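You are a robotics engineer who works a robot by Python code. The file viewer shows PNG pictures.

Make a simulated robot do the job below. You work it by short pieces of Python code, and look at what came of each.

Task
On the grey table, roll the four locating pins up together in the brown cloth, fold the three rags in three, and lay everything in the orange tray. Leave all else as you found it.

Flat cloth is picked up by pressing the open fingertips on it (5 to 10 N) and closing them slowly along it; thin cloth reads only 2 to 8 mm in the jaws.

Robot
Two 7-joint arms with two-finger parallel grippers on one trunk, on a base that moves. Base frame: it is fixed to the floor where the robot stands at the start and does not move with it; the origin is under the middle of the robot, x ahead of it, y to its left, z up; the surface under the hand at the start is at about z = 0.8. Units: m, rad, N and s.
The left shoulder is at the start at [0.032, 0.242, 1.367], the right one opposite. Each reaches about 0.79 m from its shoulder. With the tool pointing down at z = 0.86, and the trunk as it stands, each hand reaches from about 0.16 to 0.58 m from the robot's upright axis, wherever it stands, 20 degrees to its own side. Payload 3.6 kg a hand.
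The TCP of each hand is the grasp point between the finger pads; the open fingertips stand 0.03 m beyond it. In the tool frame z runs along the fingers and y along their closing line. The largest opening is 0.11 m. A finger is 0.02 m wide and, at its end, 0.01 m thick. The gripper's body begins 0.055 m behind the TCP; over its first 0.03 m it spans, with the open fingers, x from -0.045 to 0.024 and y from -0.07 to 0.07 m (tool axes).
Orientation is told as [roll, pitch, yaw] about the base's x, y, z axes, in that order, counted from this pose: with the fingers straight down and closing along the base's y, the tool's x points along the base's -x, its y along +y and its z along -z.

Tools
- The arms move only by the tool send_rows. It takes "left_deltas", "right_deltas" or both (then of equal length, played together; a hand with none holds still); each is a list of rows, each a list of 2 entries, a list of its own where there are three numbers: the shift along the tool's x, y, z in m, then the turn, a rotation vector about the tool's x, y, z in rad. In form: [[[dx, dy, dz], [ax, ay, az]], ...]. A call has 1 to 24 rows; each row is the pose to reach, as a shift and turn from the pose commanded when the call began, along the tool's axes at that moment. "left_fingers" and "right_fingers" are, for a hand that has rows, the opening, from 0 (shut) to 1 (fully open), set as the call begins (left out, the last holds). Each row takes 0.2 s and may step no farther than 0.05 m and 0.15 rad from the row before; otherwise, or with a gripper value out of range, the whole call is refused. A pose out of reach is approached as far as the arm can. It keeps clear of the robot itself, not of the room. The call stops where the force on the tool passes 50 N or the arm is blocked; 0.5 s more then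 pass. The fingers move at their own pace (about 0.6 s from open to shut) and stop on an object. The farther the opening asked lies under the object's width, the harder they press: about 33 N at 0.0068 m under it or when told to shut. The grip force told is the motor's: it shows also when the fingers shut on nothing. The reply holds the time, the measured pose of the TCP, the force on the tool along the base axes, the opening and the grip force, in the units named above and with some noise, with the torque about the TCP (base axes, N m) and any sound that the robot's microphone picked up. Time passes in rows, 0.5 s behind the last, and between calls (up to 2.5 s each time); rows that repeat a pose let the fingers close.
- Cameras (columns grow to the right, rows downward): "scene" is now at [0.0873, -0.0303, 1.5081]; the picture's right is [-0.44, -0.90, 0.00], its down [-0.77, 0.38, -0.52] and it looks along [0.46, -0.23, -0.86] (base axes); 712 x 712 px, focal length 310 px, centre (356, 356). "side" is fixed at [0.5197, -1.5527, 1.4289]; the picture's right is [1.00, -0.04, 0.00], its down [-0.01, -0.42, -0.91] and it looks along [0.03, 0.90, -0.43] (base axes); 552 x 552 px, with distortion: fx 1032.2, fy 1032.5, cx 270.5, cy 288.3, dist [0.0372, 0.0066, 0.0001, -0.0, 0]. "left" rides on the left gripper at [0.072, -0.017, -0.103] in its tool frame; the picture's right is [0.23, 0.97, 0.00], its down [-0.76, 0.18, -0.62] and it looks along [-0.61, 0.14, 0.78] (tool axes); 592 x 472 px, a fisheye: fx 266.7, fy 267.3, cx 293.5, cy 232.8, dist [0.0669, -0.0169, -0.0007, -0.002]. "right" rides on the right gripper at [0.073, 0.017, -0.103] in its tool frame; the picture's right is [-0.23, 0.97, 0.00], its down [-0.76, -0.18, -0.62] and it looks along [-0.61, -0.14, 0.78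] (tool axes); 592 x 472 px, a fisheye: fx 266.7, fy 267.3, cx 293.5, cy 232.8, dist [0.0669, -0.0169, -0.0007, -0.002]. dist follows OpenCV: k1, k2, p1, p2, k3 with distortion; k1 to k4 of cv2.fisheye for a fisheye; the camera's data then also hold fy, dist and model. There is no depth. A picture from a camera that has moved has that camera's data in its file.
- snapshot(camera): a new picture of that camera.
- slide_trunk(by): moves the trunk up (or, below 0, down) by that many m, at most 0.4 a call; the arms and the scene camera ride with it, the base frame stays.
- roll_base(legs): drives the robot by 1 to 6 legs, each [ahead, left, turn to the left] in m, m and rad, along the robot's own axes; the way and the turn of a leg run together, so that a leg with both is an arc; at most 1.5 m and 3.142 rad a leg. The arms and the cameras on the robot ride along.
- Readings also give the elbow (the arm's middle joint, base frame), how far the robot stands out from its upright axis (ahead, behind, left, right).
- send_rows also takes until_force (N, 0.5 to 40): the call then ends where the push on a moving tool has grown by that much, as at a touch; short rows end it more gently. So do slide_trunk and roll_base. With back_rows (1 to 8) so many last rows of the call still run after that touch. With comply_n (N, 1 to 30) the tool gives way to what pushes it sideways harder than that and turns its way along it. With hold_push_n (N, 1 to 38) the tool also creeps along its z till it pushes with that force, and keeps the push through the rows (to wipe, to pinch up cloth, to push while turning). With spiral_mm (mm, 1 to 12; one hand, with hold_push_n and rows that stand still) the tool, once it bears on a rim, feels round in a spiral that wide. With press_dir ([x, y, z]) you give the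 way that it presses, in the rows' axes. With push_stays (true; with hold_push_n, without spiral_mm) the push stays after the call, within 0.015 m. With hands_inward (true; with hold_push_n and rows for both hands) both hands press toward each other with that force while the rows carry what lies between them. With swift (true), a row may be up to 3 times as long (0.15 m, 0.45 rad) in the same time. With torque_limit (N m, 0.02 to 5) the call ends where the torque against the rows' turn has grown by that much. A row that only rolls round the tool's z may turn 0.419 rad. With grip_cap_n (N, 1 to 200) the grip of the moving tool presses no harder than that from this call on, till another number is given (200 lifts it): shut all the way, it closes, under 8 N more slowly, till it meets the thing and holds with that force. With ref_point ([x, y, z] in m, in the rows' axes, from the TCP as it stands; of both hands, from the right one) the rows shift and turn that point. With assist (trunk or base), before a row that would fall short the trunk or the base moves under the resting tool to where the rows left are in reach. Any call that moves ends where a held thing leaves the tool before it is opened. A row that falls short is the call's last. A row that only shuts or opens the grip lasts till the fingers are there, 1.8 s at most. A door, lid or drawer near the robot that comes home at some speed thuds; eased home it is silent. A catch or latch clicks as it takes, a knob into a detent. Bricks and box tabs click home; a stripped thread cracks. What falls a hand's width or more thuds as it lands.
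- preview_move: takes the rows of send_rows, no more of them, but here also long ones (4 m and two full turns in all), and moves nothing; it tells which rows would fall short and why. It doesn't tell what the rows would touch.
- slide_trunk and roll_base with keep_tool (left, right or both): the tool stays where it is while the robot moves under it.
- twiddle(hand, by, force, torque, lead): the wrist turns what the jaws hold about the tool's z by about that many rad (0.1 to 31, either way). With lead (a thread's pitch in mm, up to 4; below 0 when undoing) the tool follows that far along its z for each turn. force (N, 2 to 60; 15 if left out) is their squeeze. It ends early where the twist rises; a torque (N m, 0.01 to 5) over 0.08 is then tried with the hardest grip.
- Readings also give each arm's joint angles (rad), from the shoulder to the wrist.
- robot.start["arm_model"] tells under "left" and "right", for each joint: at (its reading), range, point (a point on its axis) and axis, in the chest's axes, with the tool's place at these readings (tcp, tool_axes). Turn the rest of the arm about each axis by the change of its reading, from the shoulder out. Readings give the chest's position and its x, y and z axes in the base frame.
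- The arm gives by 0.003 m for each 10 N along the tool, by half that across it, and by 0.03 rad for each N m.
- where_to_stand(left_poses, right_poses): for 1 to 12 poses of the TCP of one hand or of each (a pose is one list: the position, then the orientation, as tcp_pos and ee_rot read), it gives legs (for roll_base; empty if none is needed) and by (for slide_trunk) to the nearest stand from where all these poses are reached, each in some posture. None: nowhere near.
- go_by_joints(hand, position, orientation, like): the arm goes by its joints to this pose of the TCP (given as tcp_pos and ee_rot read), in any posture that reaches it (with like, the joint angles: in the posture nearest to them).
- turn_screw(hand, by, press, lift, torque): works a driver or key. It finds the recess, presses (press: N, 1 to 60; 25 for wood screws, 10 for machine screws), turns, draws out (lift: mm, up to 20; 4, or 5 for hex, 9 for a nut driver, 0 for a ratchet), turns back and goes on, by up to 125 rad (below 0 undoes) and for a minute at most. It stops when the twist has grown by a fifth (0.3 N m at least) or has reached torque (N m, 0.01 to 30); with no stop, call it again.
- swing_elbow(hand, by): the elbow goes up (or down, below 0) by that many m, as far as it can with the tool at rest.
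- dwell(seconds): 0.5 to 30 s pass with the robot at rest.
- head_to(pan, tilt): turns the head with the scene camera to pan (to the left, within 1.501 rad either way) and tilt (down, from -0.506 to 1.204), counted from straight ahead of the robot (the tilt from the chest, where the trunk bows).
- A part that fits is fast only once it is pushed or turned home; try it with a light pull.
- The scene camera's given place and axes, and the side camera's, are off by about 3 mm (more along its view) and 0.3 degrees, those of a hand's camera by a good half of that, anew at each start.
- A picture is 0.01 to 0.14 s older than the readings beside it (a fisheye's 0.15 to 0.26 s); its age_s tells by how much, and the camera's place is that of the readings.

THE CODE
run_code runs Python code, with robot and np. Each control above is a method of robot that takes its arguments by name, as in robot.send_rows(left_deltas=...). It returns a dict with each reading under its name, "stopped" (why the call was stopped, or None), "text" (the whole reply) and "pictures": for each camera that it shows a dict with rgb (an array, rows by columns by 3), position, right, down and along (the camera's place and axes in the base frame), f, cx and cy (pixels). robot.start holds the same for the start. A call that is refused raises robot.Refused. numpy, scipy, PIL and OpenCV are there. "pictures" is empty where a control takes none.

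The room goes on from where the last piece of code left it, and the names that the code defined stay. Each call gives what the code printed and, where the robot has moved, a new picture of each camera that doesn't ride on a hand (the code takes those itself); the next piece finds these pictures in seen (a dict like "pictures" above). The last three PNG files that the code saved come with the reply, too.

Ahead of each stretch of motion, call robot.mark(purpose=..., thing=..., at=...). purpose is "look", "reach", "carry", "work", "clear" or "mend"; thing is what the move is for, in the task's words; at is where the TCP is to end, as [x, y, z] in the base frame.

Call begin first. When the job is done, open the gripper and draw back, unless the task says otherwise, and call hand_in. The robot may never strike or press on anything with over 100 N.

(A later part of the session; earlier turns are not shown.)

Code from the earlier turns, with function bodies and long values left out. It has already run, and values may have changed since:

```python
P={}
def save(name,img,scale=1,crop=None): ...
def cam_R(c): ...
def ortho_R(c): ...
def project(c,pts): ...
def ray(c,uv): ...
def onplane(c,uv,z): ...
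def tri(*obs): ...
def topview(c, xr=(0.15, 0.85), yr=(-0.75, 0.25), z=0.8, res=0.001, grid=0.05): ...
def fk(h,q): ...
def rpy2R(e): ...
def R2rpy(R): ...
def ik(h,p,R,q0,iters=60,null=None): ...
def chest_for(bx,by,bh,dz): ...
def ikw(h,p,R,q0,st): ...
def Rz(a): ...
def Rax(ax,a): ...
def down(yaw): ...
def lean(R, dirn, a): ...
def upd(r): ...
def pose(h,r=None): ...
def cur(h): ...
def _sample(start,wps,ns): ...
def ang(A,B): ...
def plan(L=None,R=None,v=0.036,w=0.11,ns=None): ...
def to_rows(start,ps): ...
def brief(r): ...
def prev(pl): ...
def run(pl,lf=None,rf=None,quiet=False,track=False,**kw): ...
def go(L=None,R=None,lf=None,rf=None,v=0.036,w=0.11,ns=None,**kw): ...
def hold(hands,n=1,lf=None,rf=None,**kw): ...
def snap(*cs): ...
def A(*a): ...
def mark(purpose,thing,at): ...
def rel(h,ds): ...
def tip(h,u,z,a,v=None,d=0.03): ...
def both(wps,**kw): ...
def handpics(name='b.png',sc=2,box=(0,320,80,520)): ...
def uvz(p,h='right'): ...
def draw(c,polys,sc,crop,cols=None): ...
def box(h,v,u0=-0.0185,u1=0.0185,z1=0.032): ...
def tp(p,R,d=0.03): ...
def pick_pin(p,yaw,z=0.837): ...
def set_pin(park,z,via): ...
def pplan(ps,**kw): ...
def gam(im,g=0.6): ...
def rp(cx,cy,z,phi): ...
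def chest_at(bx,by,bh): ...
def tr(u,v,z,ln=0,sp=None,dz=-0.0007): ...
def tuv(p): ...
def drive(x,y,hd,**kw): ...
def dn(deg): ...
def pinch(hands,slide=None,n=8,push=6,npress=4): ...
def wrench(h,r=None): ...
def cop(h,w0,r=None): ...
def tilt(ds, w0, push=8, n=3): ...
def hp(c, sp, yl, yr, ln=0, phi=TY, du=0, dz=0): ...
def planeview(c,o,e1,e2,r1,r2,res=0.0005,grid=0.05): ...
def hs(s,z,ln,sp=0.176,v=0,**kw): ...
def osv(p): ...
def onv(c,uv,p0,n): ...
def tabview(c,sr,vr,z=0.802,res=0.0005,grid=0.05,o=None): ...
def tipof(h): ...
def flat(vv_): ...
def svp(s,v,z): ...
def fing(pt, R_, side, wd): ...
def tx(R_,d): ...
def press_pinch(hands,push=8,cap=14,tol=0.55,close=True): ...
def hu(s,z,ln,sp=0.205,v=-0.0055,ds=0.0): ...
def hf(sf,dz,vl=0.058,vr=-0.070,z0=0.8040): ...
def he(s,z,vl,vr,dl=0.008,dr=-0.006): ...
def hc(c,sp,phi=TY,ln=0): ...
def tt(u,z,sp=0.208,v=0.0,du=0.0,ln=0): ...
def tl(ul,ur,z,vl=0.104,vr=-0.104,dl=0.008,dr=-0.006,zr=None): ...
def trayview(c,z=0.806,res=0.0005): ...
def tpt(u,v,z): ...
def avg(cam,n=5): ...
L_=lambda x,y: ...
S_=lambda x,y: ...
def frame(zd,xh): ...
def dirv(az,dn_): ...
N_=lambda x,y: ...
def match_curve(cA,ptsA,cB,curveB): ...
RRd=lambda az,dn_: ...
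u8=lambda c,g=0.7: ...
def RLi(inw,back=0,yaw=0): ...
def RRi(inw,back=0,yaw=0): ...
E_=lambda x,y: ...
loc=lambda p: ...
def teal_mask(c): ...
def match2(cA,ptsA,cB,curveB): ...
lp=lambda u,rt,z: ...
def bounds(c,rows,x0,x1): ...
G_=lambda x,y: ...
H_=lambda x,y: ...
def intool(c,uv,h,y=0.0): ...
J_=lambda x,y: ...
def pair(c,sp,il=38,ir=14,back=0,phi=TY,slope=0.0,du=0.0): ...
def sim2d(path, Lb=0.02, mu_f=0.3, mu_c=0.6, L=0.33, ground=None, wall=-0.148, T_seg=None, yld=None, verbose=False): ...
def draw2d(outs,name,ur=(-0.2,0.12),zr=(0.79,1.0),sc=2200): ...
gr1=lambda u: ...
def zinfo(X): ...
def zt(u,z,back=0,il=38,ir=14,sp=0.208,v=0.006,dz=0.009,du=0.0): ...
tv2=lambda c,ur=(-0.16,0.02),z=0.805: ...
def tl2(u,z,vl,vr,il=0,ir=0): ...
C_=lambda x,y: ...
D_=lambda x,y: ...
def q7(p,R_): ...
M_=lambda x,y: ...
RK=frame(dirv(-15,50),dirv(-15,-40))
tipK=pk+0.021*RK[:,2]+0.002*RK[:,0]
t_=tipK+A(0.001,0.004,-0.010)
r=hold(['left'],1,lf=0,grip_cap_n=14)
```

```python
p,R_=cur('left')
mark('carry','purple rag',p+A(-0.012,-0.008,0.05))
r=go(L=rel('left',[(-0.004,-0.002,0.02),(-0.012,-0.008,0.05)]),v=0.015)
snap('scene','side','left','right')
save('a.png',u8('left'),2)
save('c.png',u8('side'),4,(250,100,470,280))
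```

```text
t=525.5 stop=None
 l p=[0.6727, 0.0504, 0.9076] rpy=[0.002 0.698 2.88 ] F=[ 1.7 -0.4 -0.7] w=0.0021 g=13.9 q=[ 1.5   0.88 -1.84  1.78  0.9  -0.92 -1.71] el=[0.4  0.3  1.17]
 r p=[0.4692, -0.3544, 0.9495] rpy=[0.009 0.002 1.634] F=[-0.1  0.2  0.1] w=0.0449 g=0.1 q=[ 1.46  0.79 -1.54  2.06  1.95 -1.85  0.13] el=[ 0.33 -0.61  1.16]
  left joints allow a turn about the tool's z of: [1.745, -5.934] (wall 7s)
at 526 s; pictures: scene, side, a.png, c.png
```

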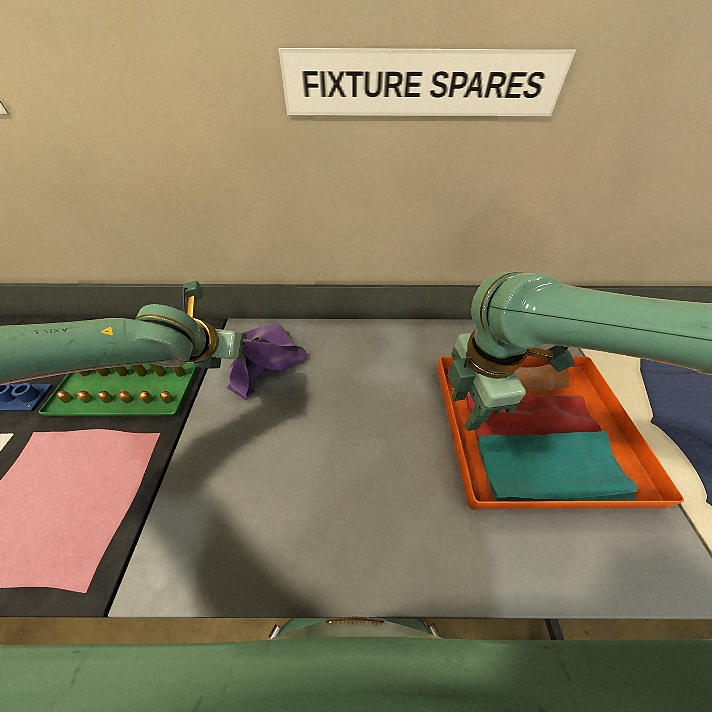

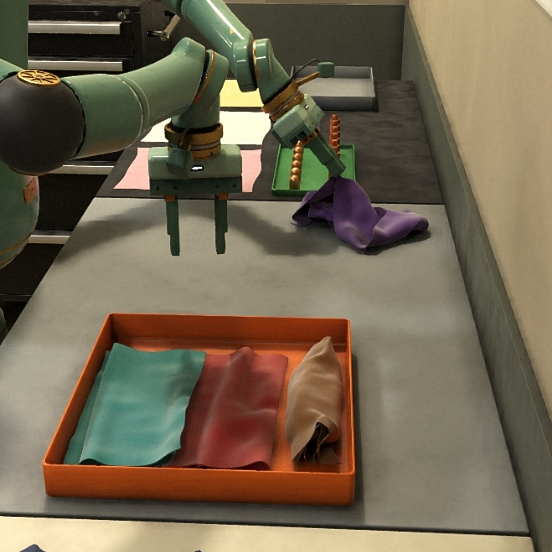

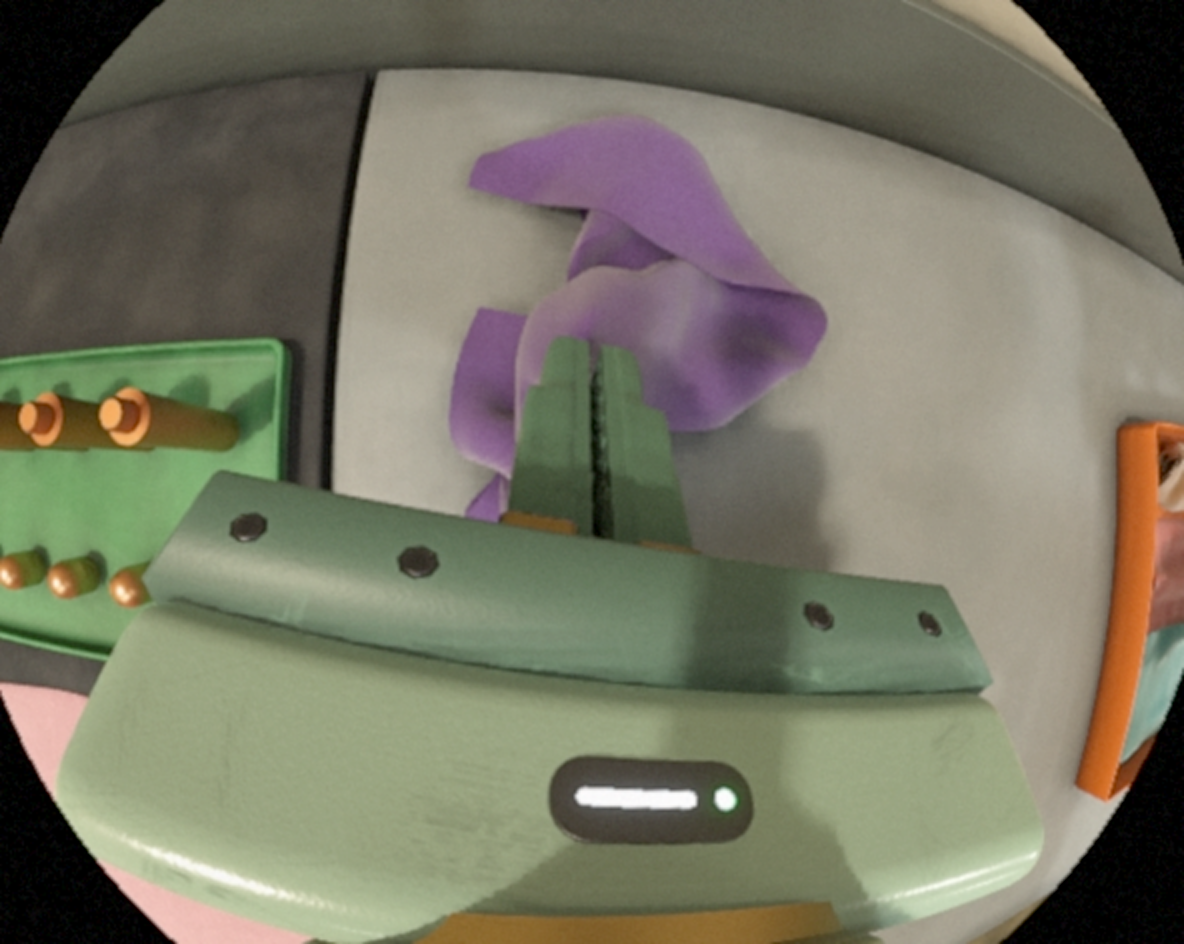

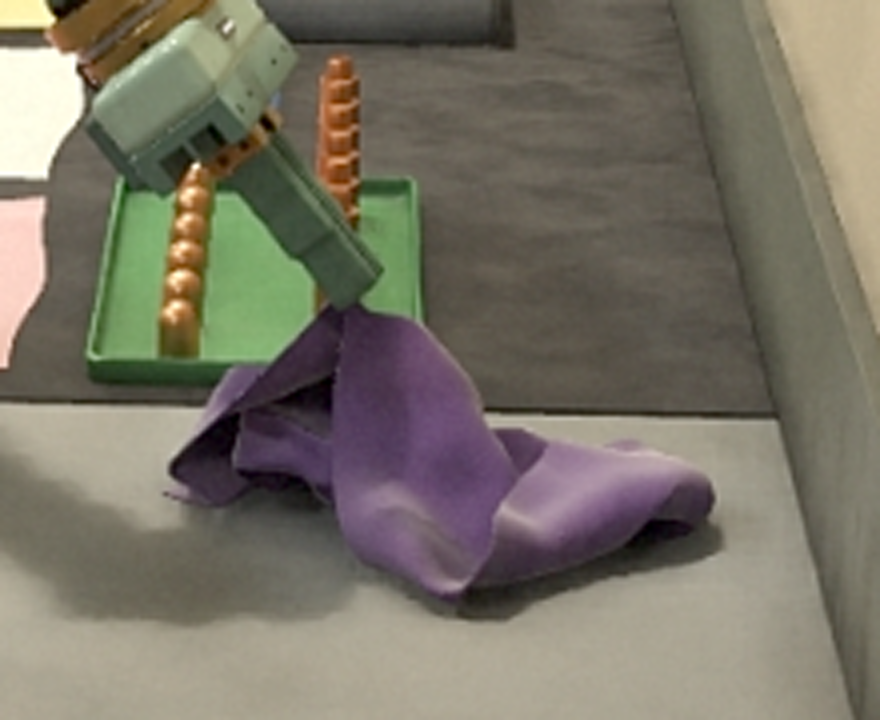

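```python
p,R_=cur('left')
Rn=frame(dirv(-30,52),dirv(-30,-38))
Rm=frame(dirv(-22,51),dirv(-22,-39))
W=[tp(A(0.655,0.02,0.96),R_),tp(A(0.60,-0.02,1.06),Rm),tp(A(0.565,-0.05,1.14),Rn),tp(A(0.555,-0.055,1.17),Rn)]
pl=plan(L=W,v=[0.025,0.028,0.025,0.012]); rr=prev(pl)
if 'every row' in rr['text']:
    mark('carry','purple rag',W[-1][0])
    r=run(pl)
    snap('scene','side','left','right')
    save('a.png',u8('left'),2)
    save('b.png',u8('scene'),4,(200,200,420,440))
    save('c.png',u8('side'),3,(170,0,420,300))
```

```text
preview n=16: every row is in reach
t=529.1 stop=None
 l p=[0.5372, -0.0467, 1.193] rpy=[-0.003  0.662  2.618] F=[ 1.8 -0.3 -0.5] w=0.0022 g=13.9 q=[ 2.19  0.87 -1.64  2.25  1.88 -1.47 -1.68] el=[0.38 0.29 1.32]
 r p=[0.4692, -0.3544, 0.9495] rpy=[0.009 0.002 1.634] F=[-0.1  0.1  0.2] w=0.0449 g=0.1 q=[ 1.46  0.79 -1.54  2.06  1.95 -1.85  0.13] el=[ 0.34 -0.61  1.16]
  left joints allow a turn about the tool's z of: [1.396, -4.887] (wall 14s)
at 530 s; pictures: scene, side, a.png, b.png, c.png
```

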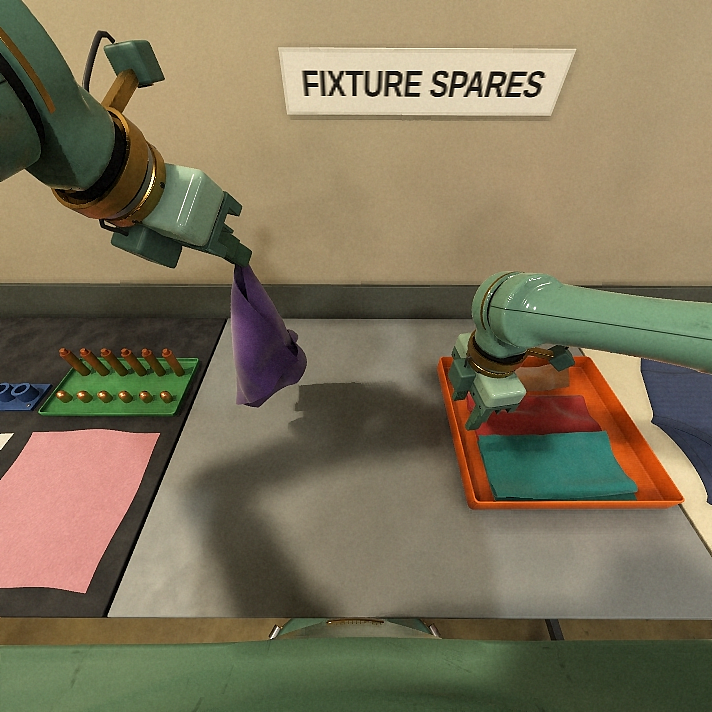

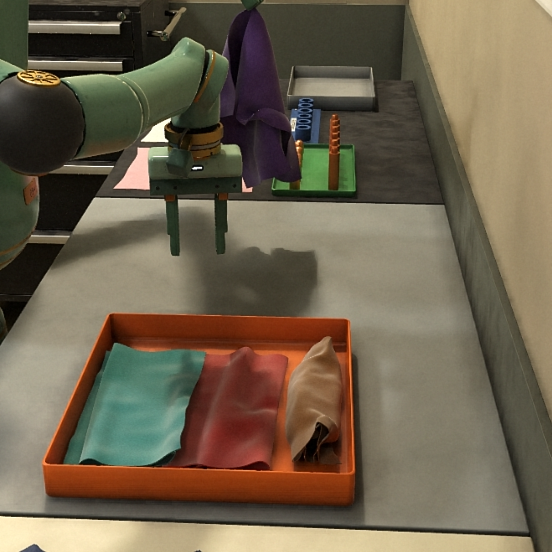

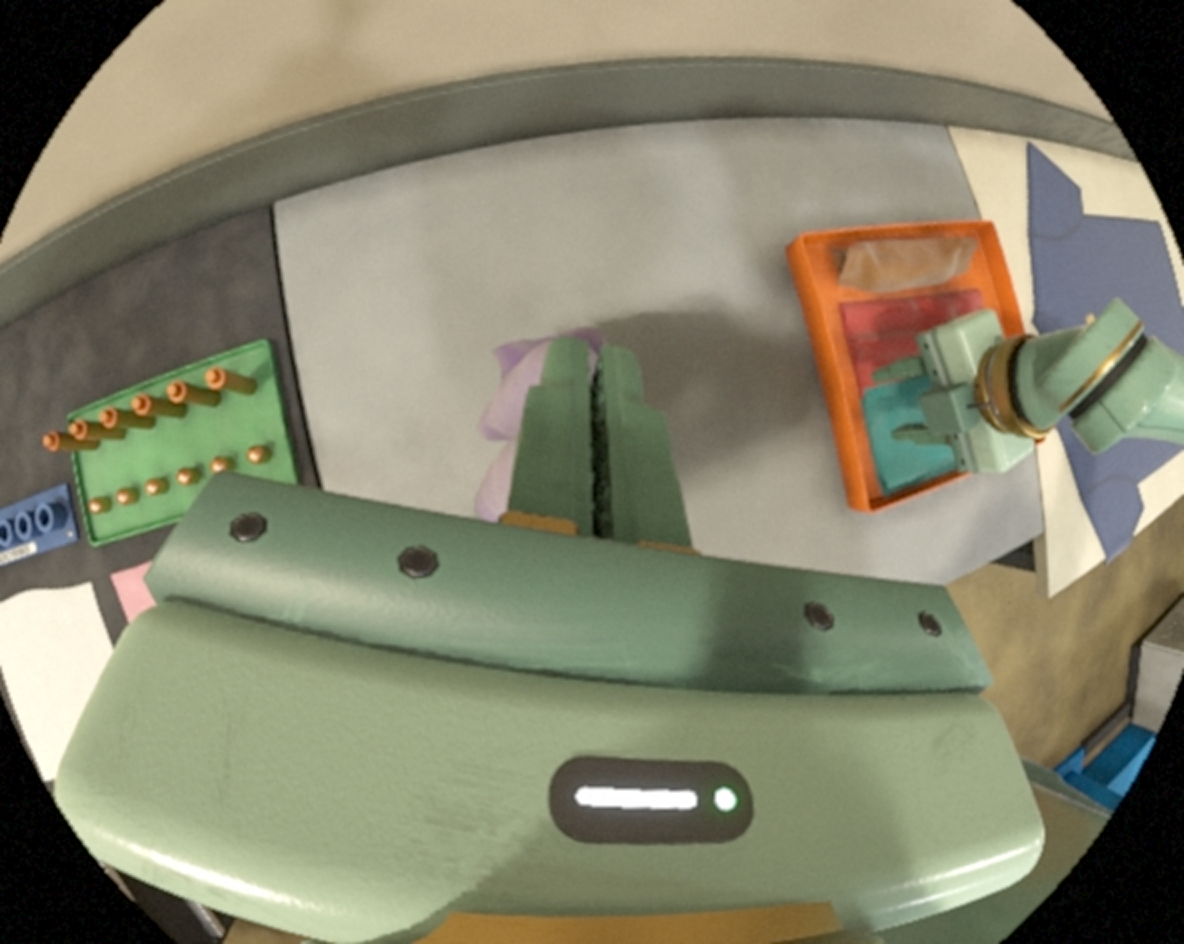

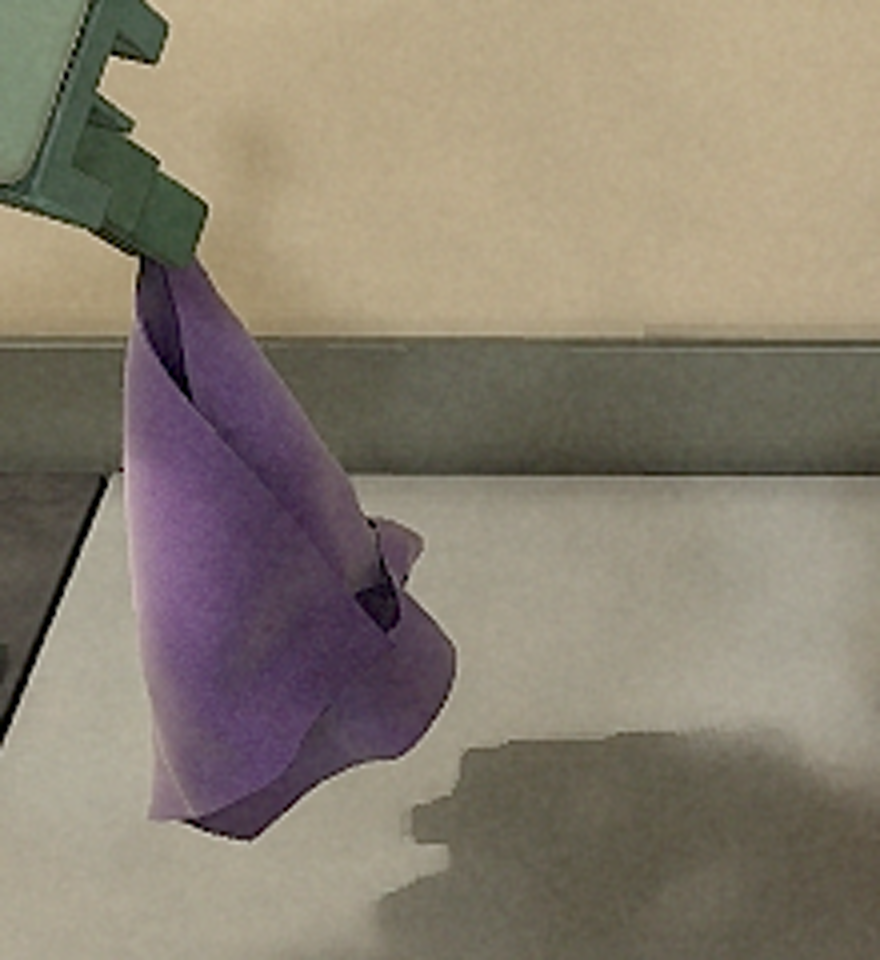

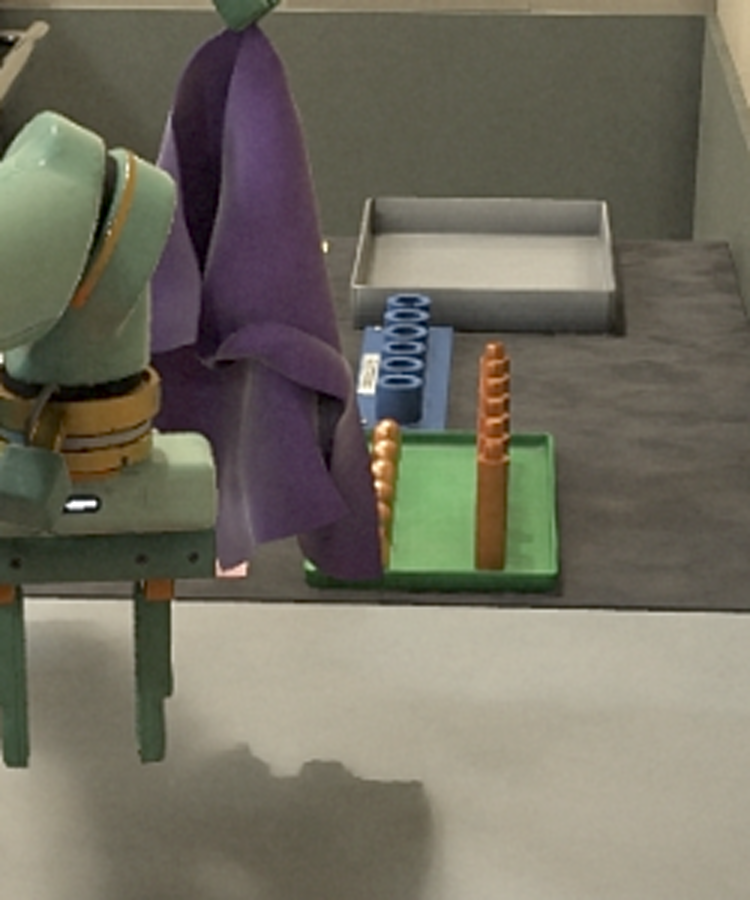

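```python
avg('scene',6); avg('side',6); avg('right',3)
save('a.png',u8('scene',0.55),7,(215,250,330,420))
save('b.png',u8('side',0.5),6,(195,0,320,205))
save('c.png',u8('right'),2)
print(tri((P['scene'],(297.5,358)),(P['side'],(235.7,115))))
```

```text
(array([ 0.523, -0.096,  1.024]), [0.0037, 0.0037])
at 533 s; pictures: a.png, b.png, c.png
```

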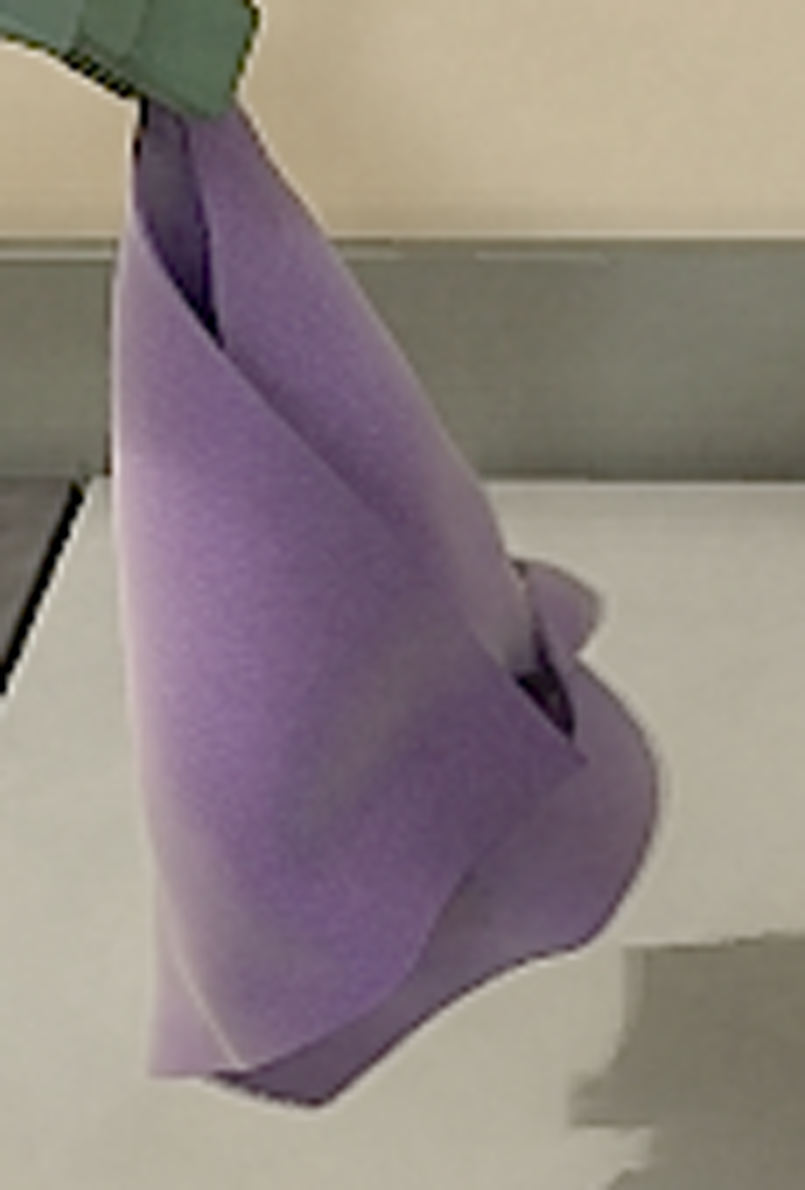

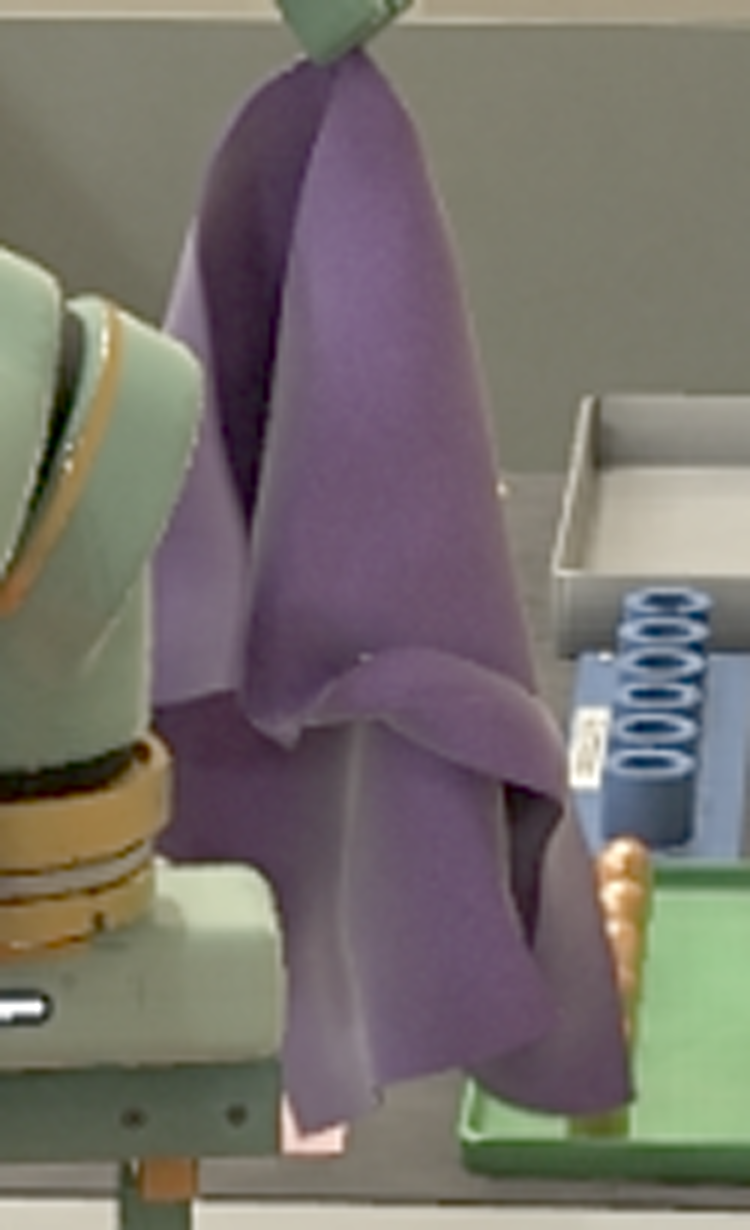

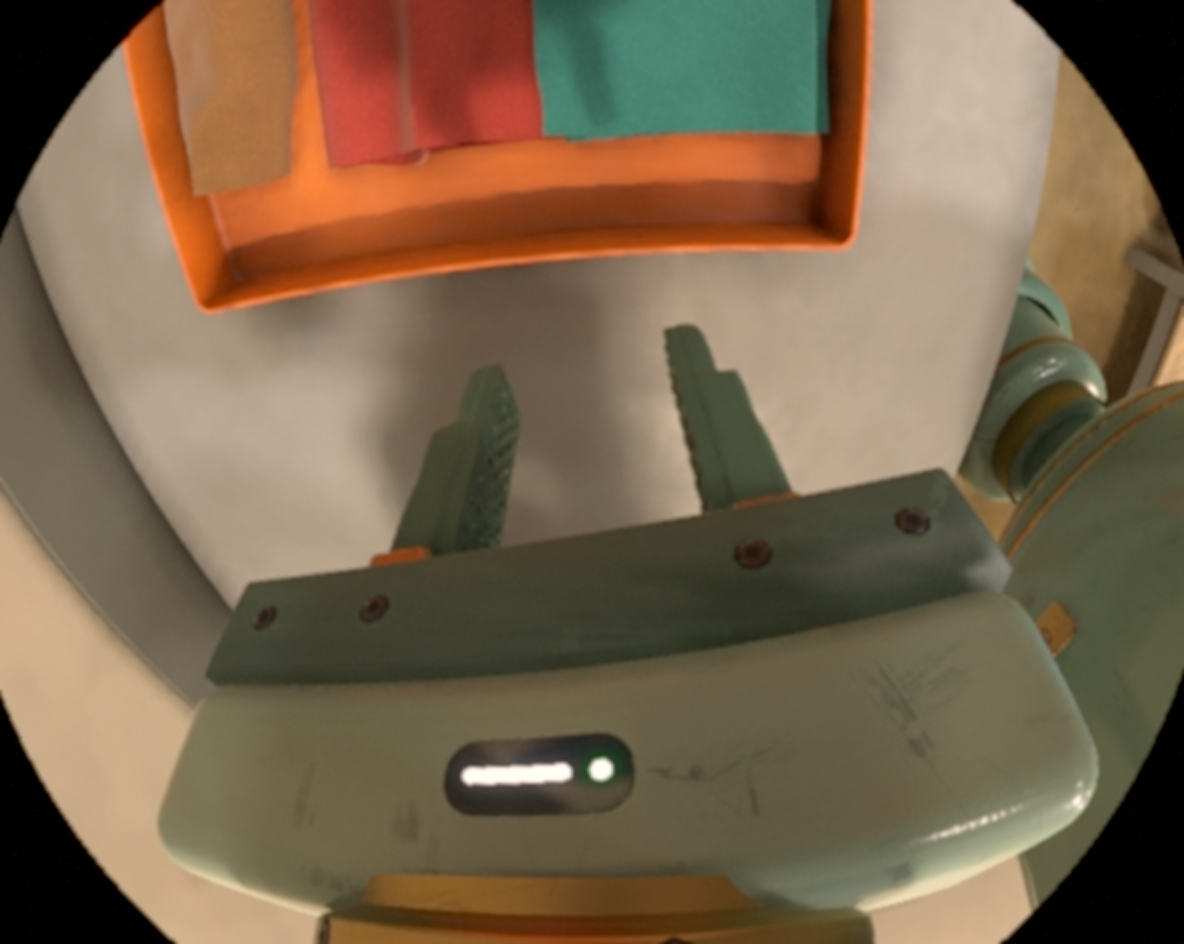

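```python
sc_=lambda x,y:(215+x/7,250+y/7)
sd_=lambda x,y:(195+x/6,y/6)
print('K',tri((P['scene'],sc_(583,760)),(P['side'],sd_(240,688))))
print('grip',tri((P['scene'],sc_(222,115)),(P['side'],sd_(325,62))), tipof('left'))
def m2(cA,ptsA,cB,curveB):
    cb=np.array(curveB,float); t=np.linspace(0,len(cb)-1,300); cb=np.stack([np.interp(t,np.arange(len(cb)),cb[:,i]) for i in (0,1)],1); out=[]
    for a in ptsA:
        best=min((tri((cA,a),(cB,b)) for b in cb),key=lambda o:o[1][0]); out.append(best[0]); print(np.round(best[0],4),best[1])
    return out
print('short'); m2(P['side'],[sd_(240,688),sd_(200,697),sd_(155,707)],P['scene'],[sc_(583,760),sc_(520,820),sc_(460,880),sc_(400,985),sc_(245,1070)])
print('long'); m2(P['side'],[sd_(215,160),sd_(195,235),sd_(207,340),sd_(225,470),sd_(248,550)],P['scene'],[sc_(140,100),sc_(135,200),sc_(220,345),sc_(300,430),sc_(400,535),sc_(470,620),sc_(520,680),sc_(583,760)])
print('other'); m2(P['side'],[sd_(245,715),sd_(290,745),sd_(365,657),sd_(420,648),sd_(500,668),sd_(560,800)],P['scene'],[sc_(520,680),sc_(575,735),sc_(560,670),sc_(520,565),sc_(570,570),sc_(603,610),sc_(580,655)])
print('low'); m2(P['side'],[sd_(548,1030),sd_(632,1100),sd_(380,1095),sd_(300,1135)],P['scene'],[sc_(580,660),sc_(660,780),sc_(590,940),sc_(450,1000),sc_(320,1105),sc_(210,1075),sc_(150,1075)])
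```

```text
K (array([ 0.522, -0.098,  1.025]), [0.0033, 0.0033])
grip (array([ 0.544, -0.058,  1.165]), [0.0038, 0.0038]) [ 0.553 -0.056  1.169]
short
[ 0.519 -0.086  1.019] [0.0, 0.0]
[ 0.51  -0.074  1.014] [0.0, 0.0]
[ 0.499 -0.065  1.009] [0.0001, 0.0001]
long
[ 0.515 -0.058  1.139] [0.0, 0.0]
[ 0.51  -0.068  1.124] [0.0, 0.0]
[ 0.513 -0.076  1.101] [0.0001, 0.0001]
[ 0.517 -0.085  1.072] [0.0, 0.0]
[ 0.522 -0.089  1.054] [0.0001, 0.0001]
other
[ 0.526 -0.097  1.021] [0.0079, 0.0079]
[ 0.536 -0.095  1.012] [0.0066, 0.0066]
[ 0.55  -0.083  1.026] [0.0, 0.0]
[ 0.563 -0.101  1.033] [0.0, 0.0]
[ 0.582 -0.093  1.025] [0.0, 0.0]
[ 0.598 -0.081  0.989] [0.0, 0.0]
low
[ 0.594 -0.102  0.937] [0.0, 0.0]
[ 0.615 -0.098  0.917] [0.0002, 0.0002]
[ 0.554 -0.04   0.899] [0.0, 0.0]
[ 0.536 -0.009  0.88 ] [0.0037, 0.0037]
at 533 s; pictures: none, as the robot has not moved
```

```python
avg('left',6)
save('a.png',u8('left',0.8),6,(215,140,335,280))
print(tri((P['left'],(247.5,175)),(P['side'],sd_(632,1100))))
print(tri((P['left'],(247.5,175)),(P['side'],sd_(548,1030))))
for p_ in [A(0.536,-0.009,0.88),A(0.594,-0.102,0.937),A(0.615,-0.098,0.917),A(0.598,-0.081,0.989)]:
    print(project(P['left'],p_[None]+A(0.008,0.002,0.003)))
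```

```text
(array([ 0.621, -0.041,  0.898]), [0.0025, 0.0025])
(array([ 0.608, -0.041,  0.918]), [0.0113, 0.0113])
[[243.945 229.626]]
[[289.868 170.664]]
[[281.267 161.367]]
[[278.124 164.228]]
at 533 s; pictures: a.png
```

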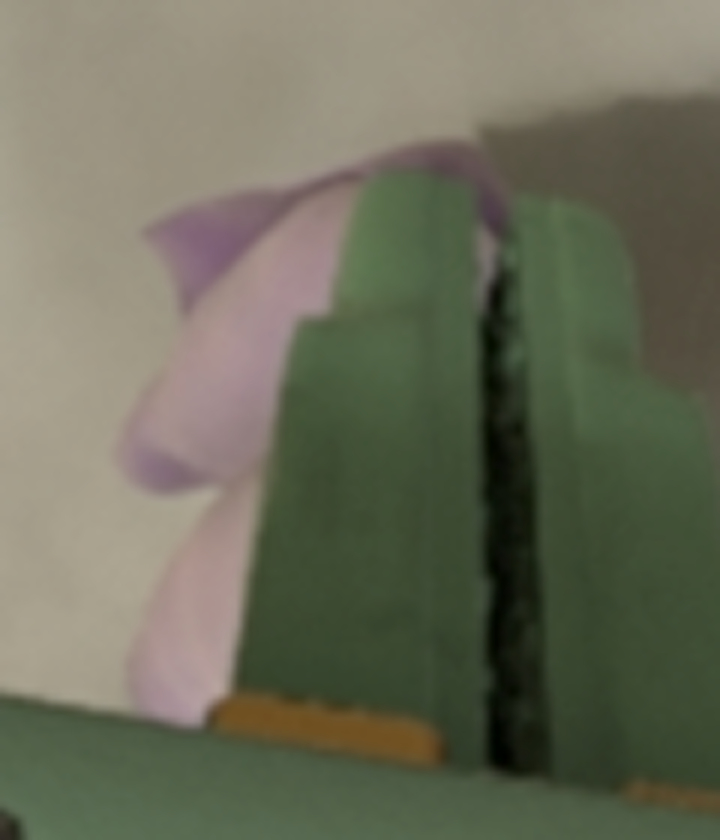

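```python
Rn=cur('left')[1]
Rl2=frame(dirv(-40,42),dirv(-40,-48))
pr,Rr=cur('right')
WR=[tp(A(0.45,-0.30,0.965),RRd(72,40)),tp(A(0.455,-0.20,1.0),RRd(58,-8))]
WL=[tp(A(0.555,-0.055,1.235),frame(dirv(-35,47),dirv(-35,-43))),tp(A(0.555,-0.055,1.30),Rl2)]
pl=plan(L=WL,R=WR); rr=prev(pl)
for q in pl['right'][::3]: print(np.round(q[0],3), 'cam',np.round(q[0]+q[1]@A(0.073,0.017,-0.103),3),'wrist',np.round(q[0]-0.22*q[1][:,2],3))
```

```text
preview n=17: every row is in reach
[ 0.467 -0.353  0.952] cam [ 0.454 -0.431  1.051] wrist [ 0.468 -0.363  1.171]
[ 0.458 -0.345  0.964] cam [ 0.43  -0.444  1.039] wrist [ 0.447 -0.411  1.173]
[ 0.447 -0.332  0.978] cam [ 0.401 -0.445  1.015] wrist [ 0.412 -0.462  1.152]
[ 0.442 -0.314  0.986] cam [ 0.384 -0.427  0.983] wrist [ 0.381 -0.486  1.109]
[ 0.44  -0.272  0.992] cam [ 0.375 -0.369  0.942] wrist [ 0.346 -0.465  1.038]
[ 0.439 -0.232  0.995] cam [ 0.376 -0.305  0.913] wrist [ 0.326 -0.419  0.975]
at 533 s; pictures: scene, side
```

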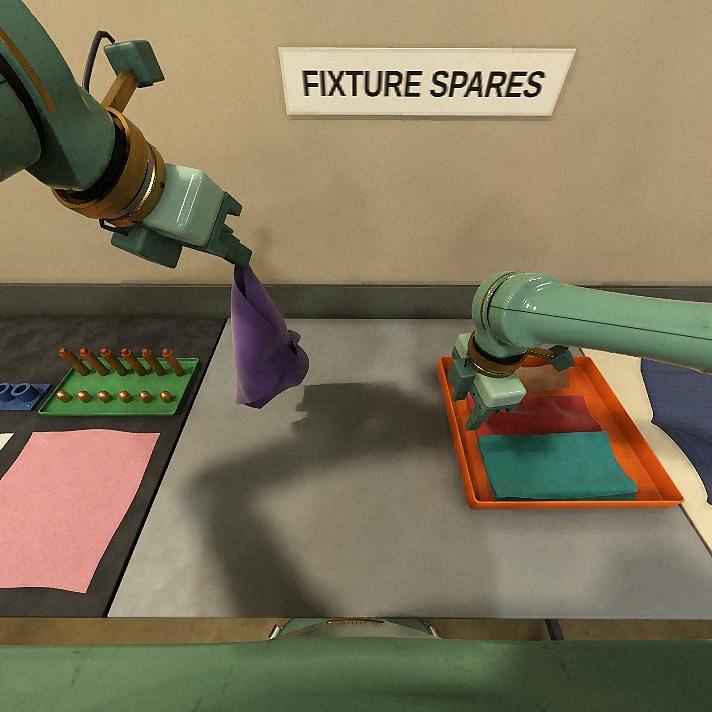

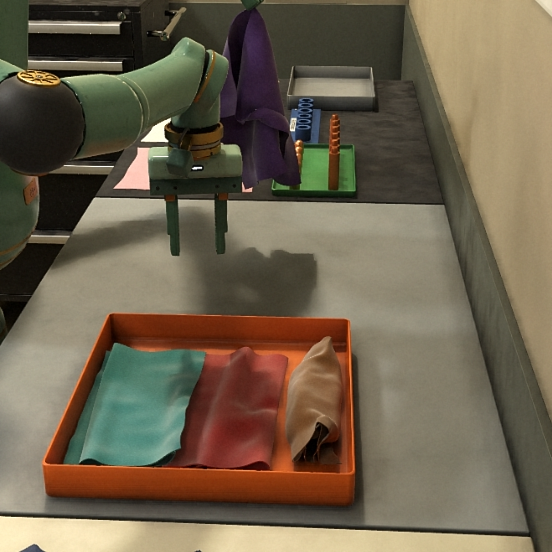

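```python
WR=[tp(A(0.455,-0.295,0.975),RRd(72,40)),tp(A(0.465,-0.19,1.01),RRd(58,-8))]
pl=plan(L=WL,R=WR)
mark('reach','corner of the purple rag',WR[-1][0])
r=run(pl,rf=0.04)
avg('scene',4); avg('side',4); avg('right',4)
save('a.png',u8('right',0.6),2)
save('b.png',u8('scene',0.6),4,(180,120,400,400))
save('c.png',u8('side',0.55),5,(170,0,350,200))
```

```text
t=537.2 stop=None
 l p=[0.5382, -0.0394, 1.3202] rpy=[-0.003  0.84   2.444] F=[ 2.3 -0.4 -0.2] w=0.0021 g=14.0 q=[ 2.3   0.92 -1.44  2.08  2.11 -1.46 -2.04] el=[0.36 0.31 1.34]
 r p=[0.4498, -0.2151, 1.0059] rpy=[-3.123 -1.428 -2.145] F=[1.1 0.6 0. ] w=0.0399 g=0.1 q=[ 0.12  0.63 -0.62  2.18  2.05 -0.32 -1.34] el=[ 0.13 -0.56  0.95]
  left joints allow a turn about the tool's z of: [1.047, -5.411] | right joints allow a turn about the tool's z of: [5.061, -1.92] (wall 14s)
at 537 s; pictures: scene, side, a.png, b.png, c.png
```

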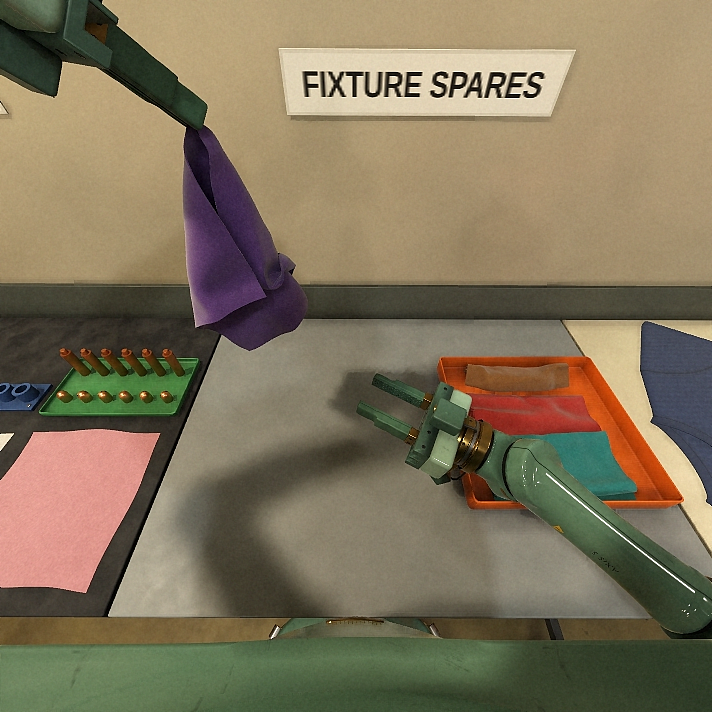

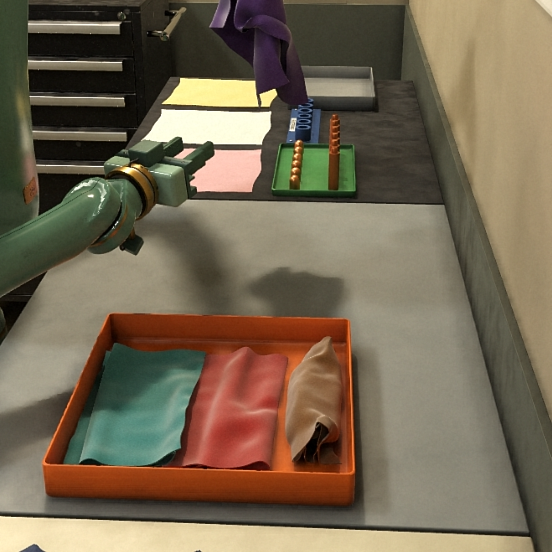

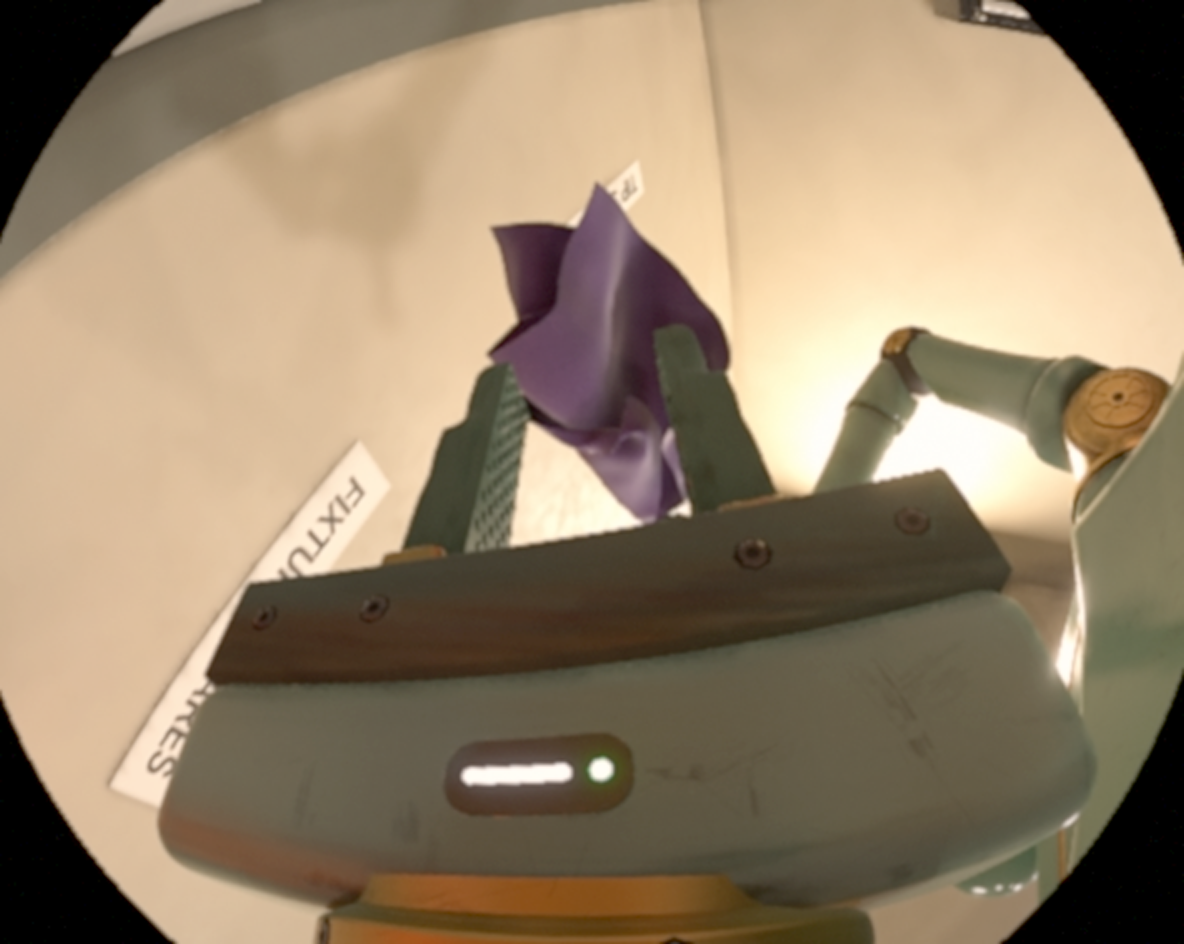

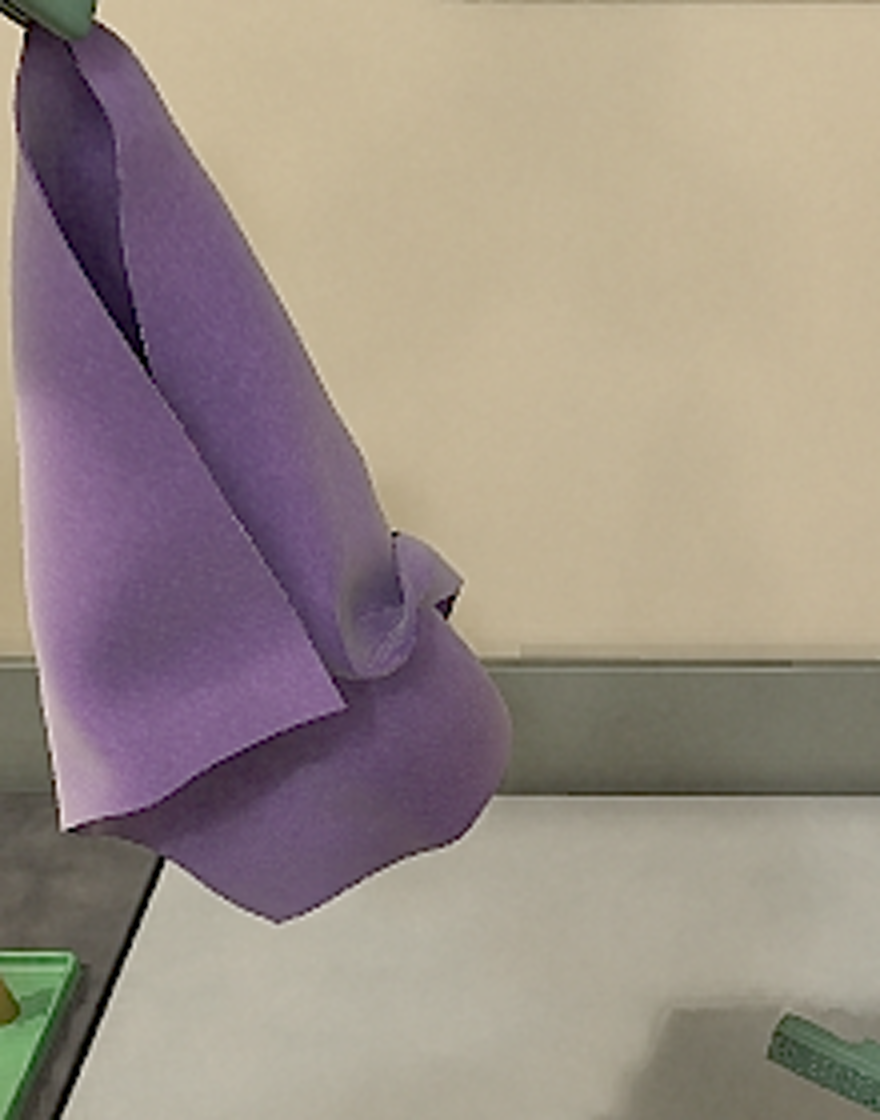

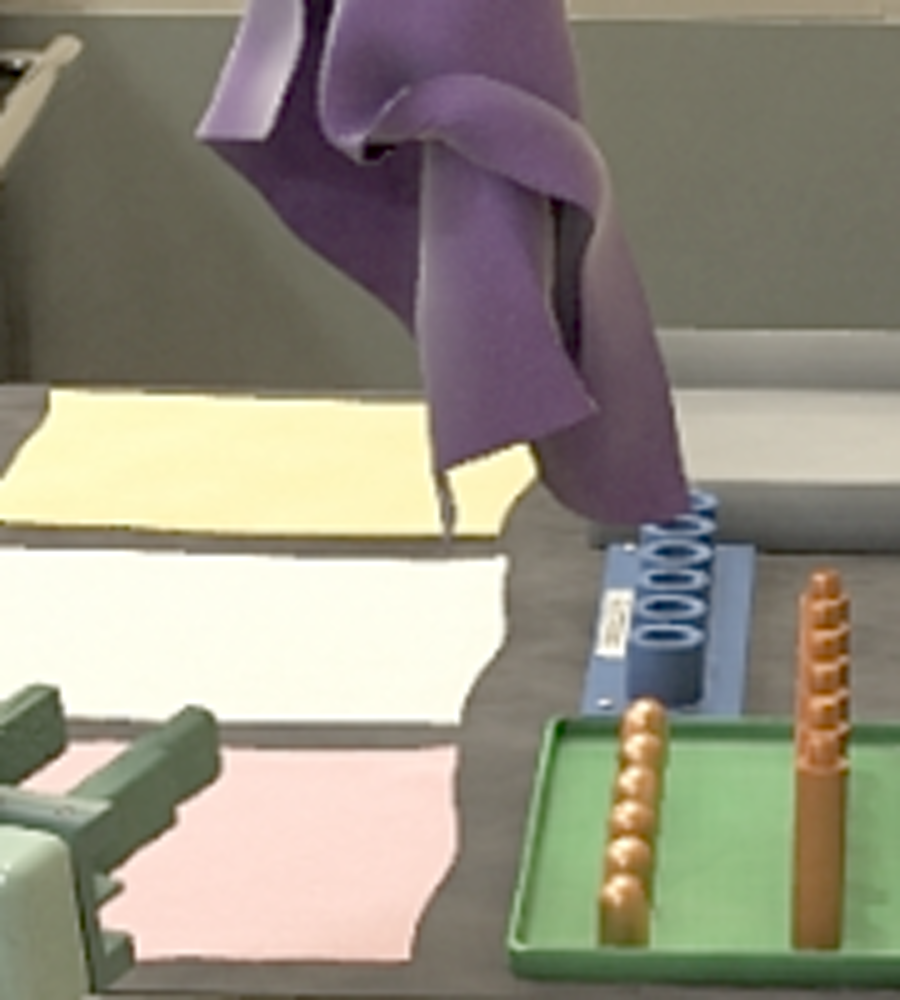

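```python
sc_=lambda x,y:(180+x/4,120+y/4)
sd_=lambda x,y:(170+x/5,y/5)
rc_=lambda x,y:(x/2,y/2)
print('C1',tri((P['scene'],sc_(280,922)),(P['side'],sd_(445,550))),tri((P['scene'],sc_(280,922)),(P['right'],rc_(597,183))),tri((P['side'],sd_(445,550)),(P['right'],rc_(597,183))))
print('C2',tri((P['side'],sd_(690,510)),(P['right'],rc_(493,228))))
print('K',tri((P['scene'],sc_(347,708)),(P['side'],sd_(268,140))))
print('Kshort'); m2(P['scene'],[sc_(300,718),sc_(250,745),sc_(200,775),sc_(150,805),sc_(63,830)],P['side'],[sd_(268,140),sd_(230,139),sd_(197,137)])
print(tri((P['scene'],sc_(63,830)),(P['side'],sd_(197,137))))
print('Klong'); m2(P['side'],[sd_(283,100),sd_(298,50),sd_(303,5)],P['scene'],[sc_(347,708),sc_(310,640),sc_(280,580),sc_(230,500),sc_(150,380)])
print('other',tri((P['scene'],sc_(370,678)),(P['side'],sd_(360,162))),tri((P['scene'],sc_(395,535)),(P['side'],sd_(460,75))))
print('C1 edges'); m2(P['scene'],[sc_(240,905),sc_(200,882),sc_(160,855)],P['right'],[rc_(597,183),rc_(640,235),rc_(690,285),rc_(725,340)])
m2(P['scene'],[sc_(320,905),sc_(370,875),sc_(410,855),sc_(455,843)],P['right'],[rc_(597,183),rc_(575,230),rc_(560,265),rc_(555,305),rc_(490,355)])
```

```text
C1 (array([ 0.558, -0.02 ,  1.01 ]), [0.0035, 0.0035]) (array([ 0.558, -0.02 ,  1.016]), [0.0003, 0.0003]) (array([ 0.554, -0.029,  1.012]), [0.0019, 0.0019])
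C2 (array([ 0.626, -0.048,  1.029]), [0.0033, 0.0033])
K (array([ 0.508, -0.08 ,  1.146]), [0.0052, 0.0052])
Kshort
[ 0.508 -0.066  1.144] [0.0053, 0.0053]
[ 0.507 -0.051  1.139] [0.0032, 0.0032]
[ 0.505 -0.035  1.133] [0.0006, 0.0006]
[ 0.498 -0.021  1.131] [0.0, 0.0]
[0.495 0.004 1.126] [0.0, 0.0]
(array([ 0.486, -0.001,  1.13 ]), [0.0032, 0.0032])
Klong
[ 0.51  -0.079  1.153] [0.0001, 0.0001]
[ 0.514 -0.075  1.166] [0.0, 0.0]
[ 0.516 -0.072  1.177] [0.0, 0.0]
other (array([ 0.533, -0.082,  1.139]), [0.0039, 0.0039]) (array([ 0.562, -0.093,  1.167]), [0.0059, 0.0059])
C1 edges
[ 0.524 -0.023  1.062] [0.0, 0.0]
[ 0.526 -0.012  1.071] [0.0, 0.0]
[0.536 0.002 1.075] [0.0, 0.0]
[ 0.558 -0.037  1.023] [0.0001, 0.0001]
[ 0.56  -0.058  1.036] [0.0, 0.0]
[ 0.559 -0.075  1.045] [0.0, 0.0]
[ 0.554 -0.093  1.055] [0.0001, 0.0001]
at 537 s; pictures: none, as the robot has not moved
```

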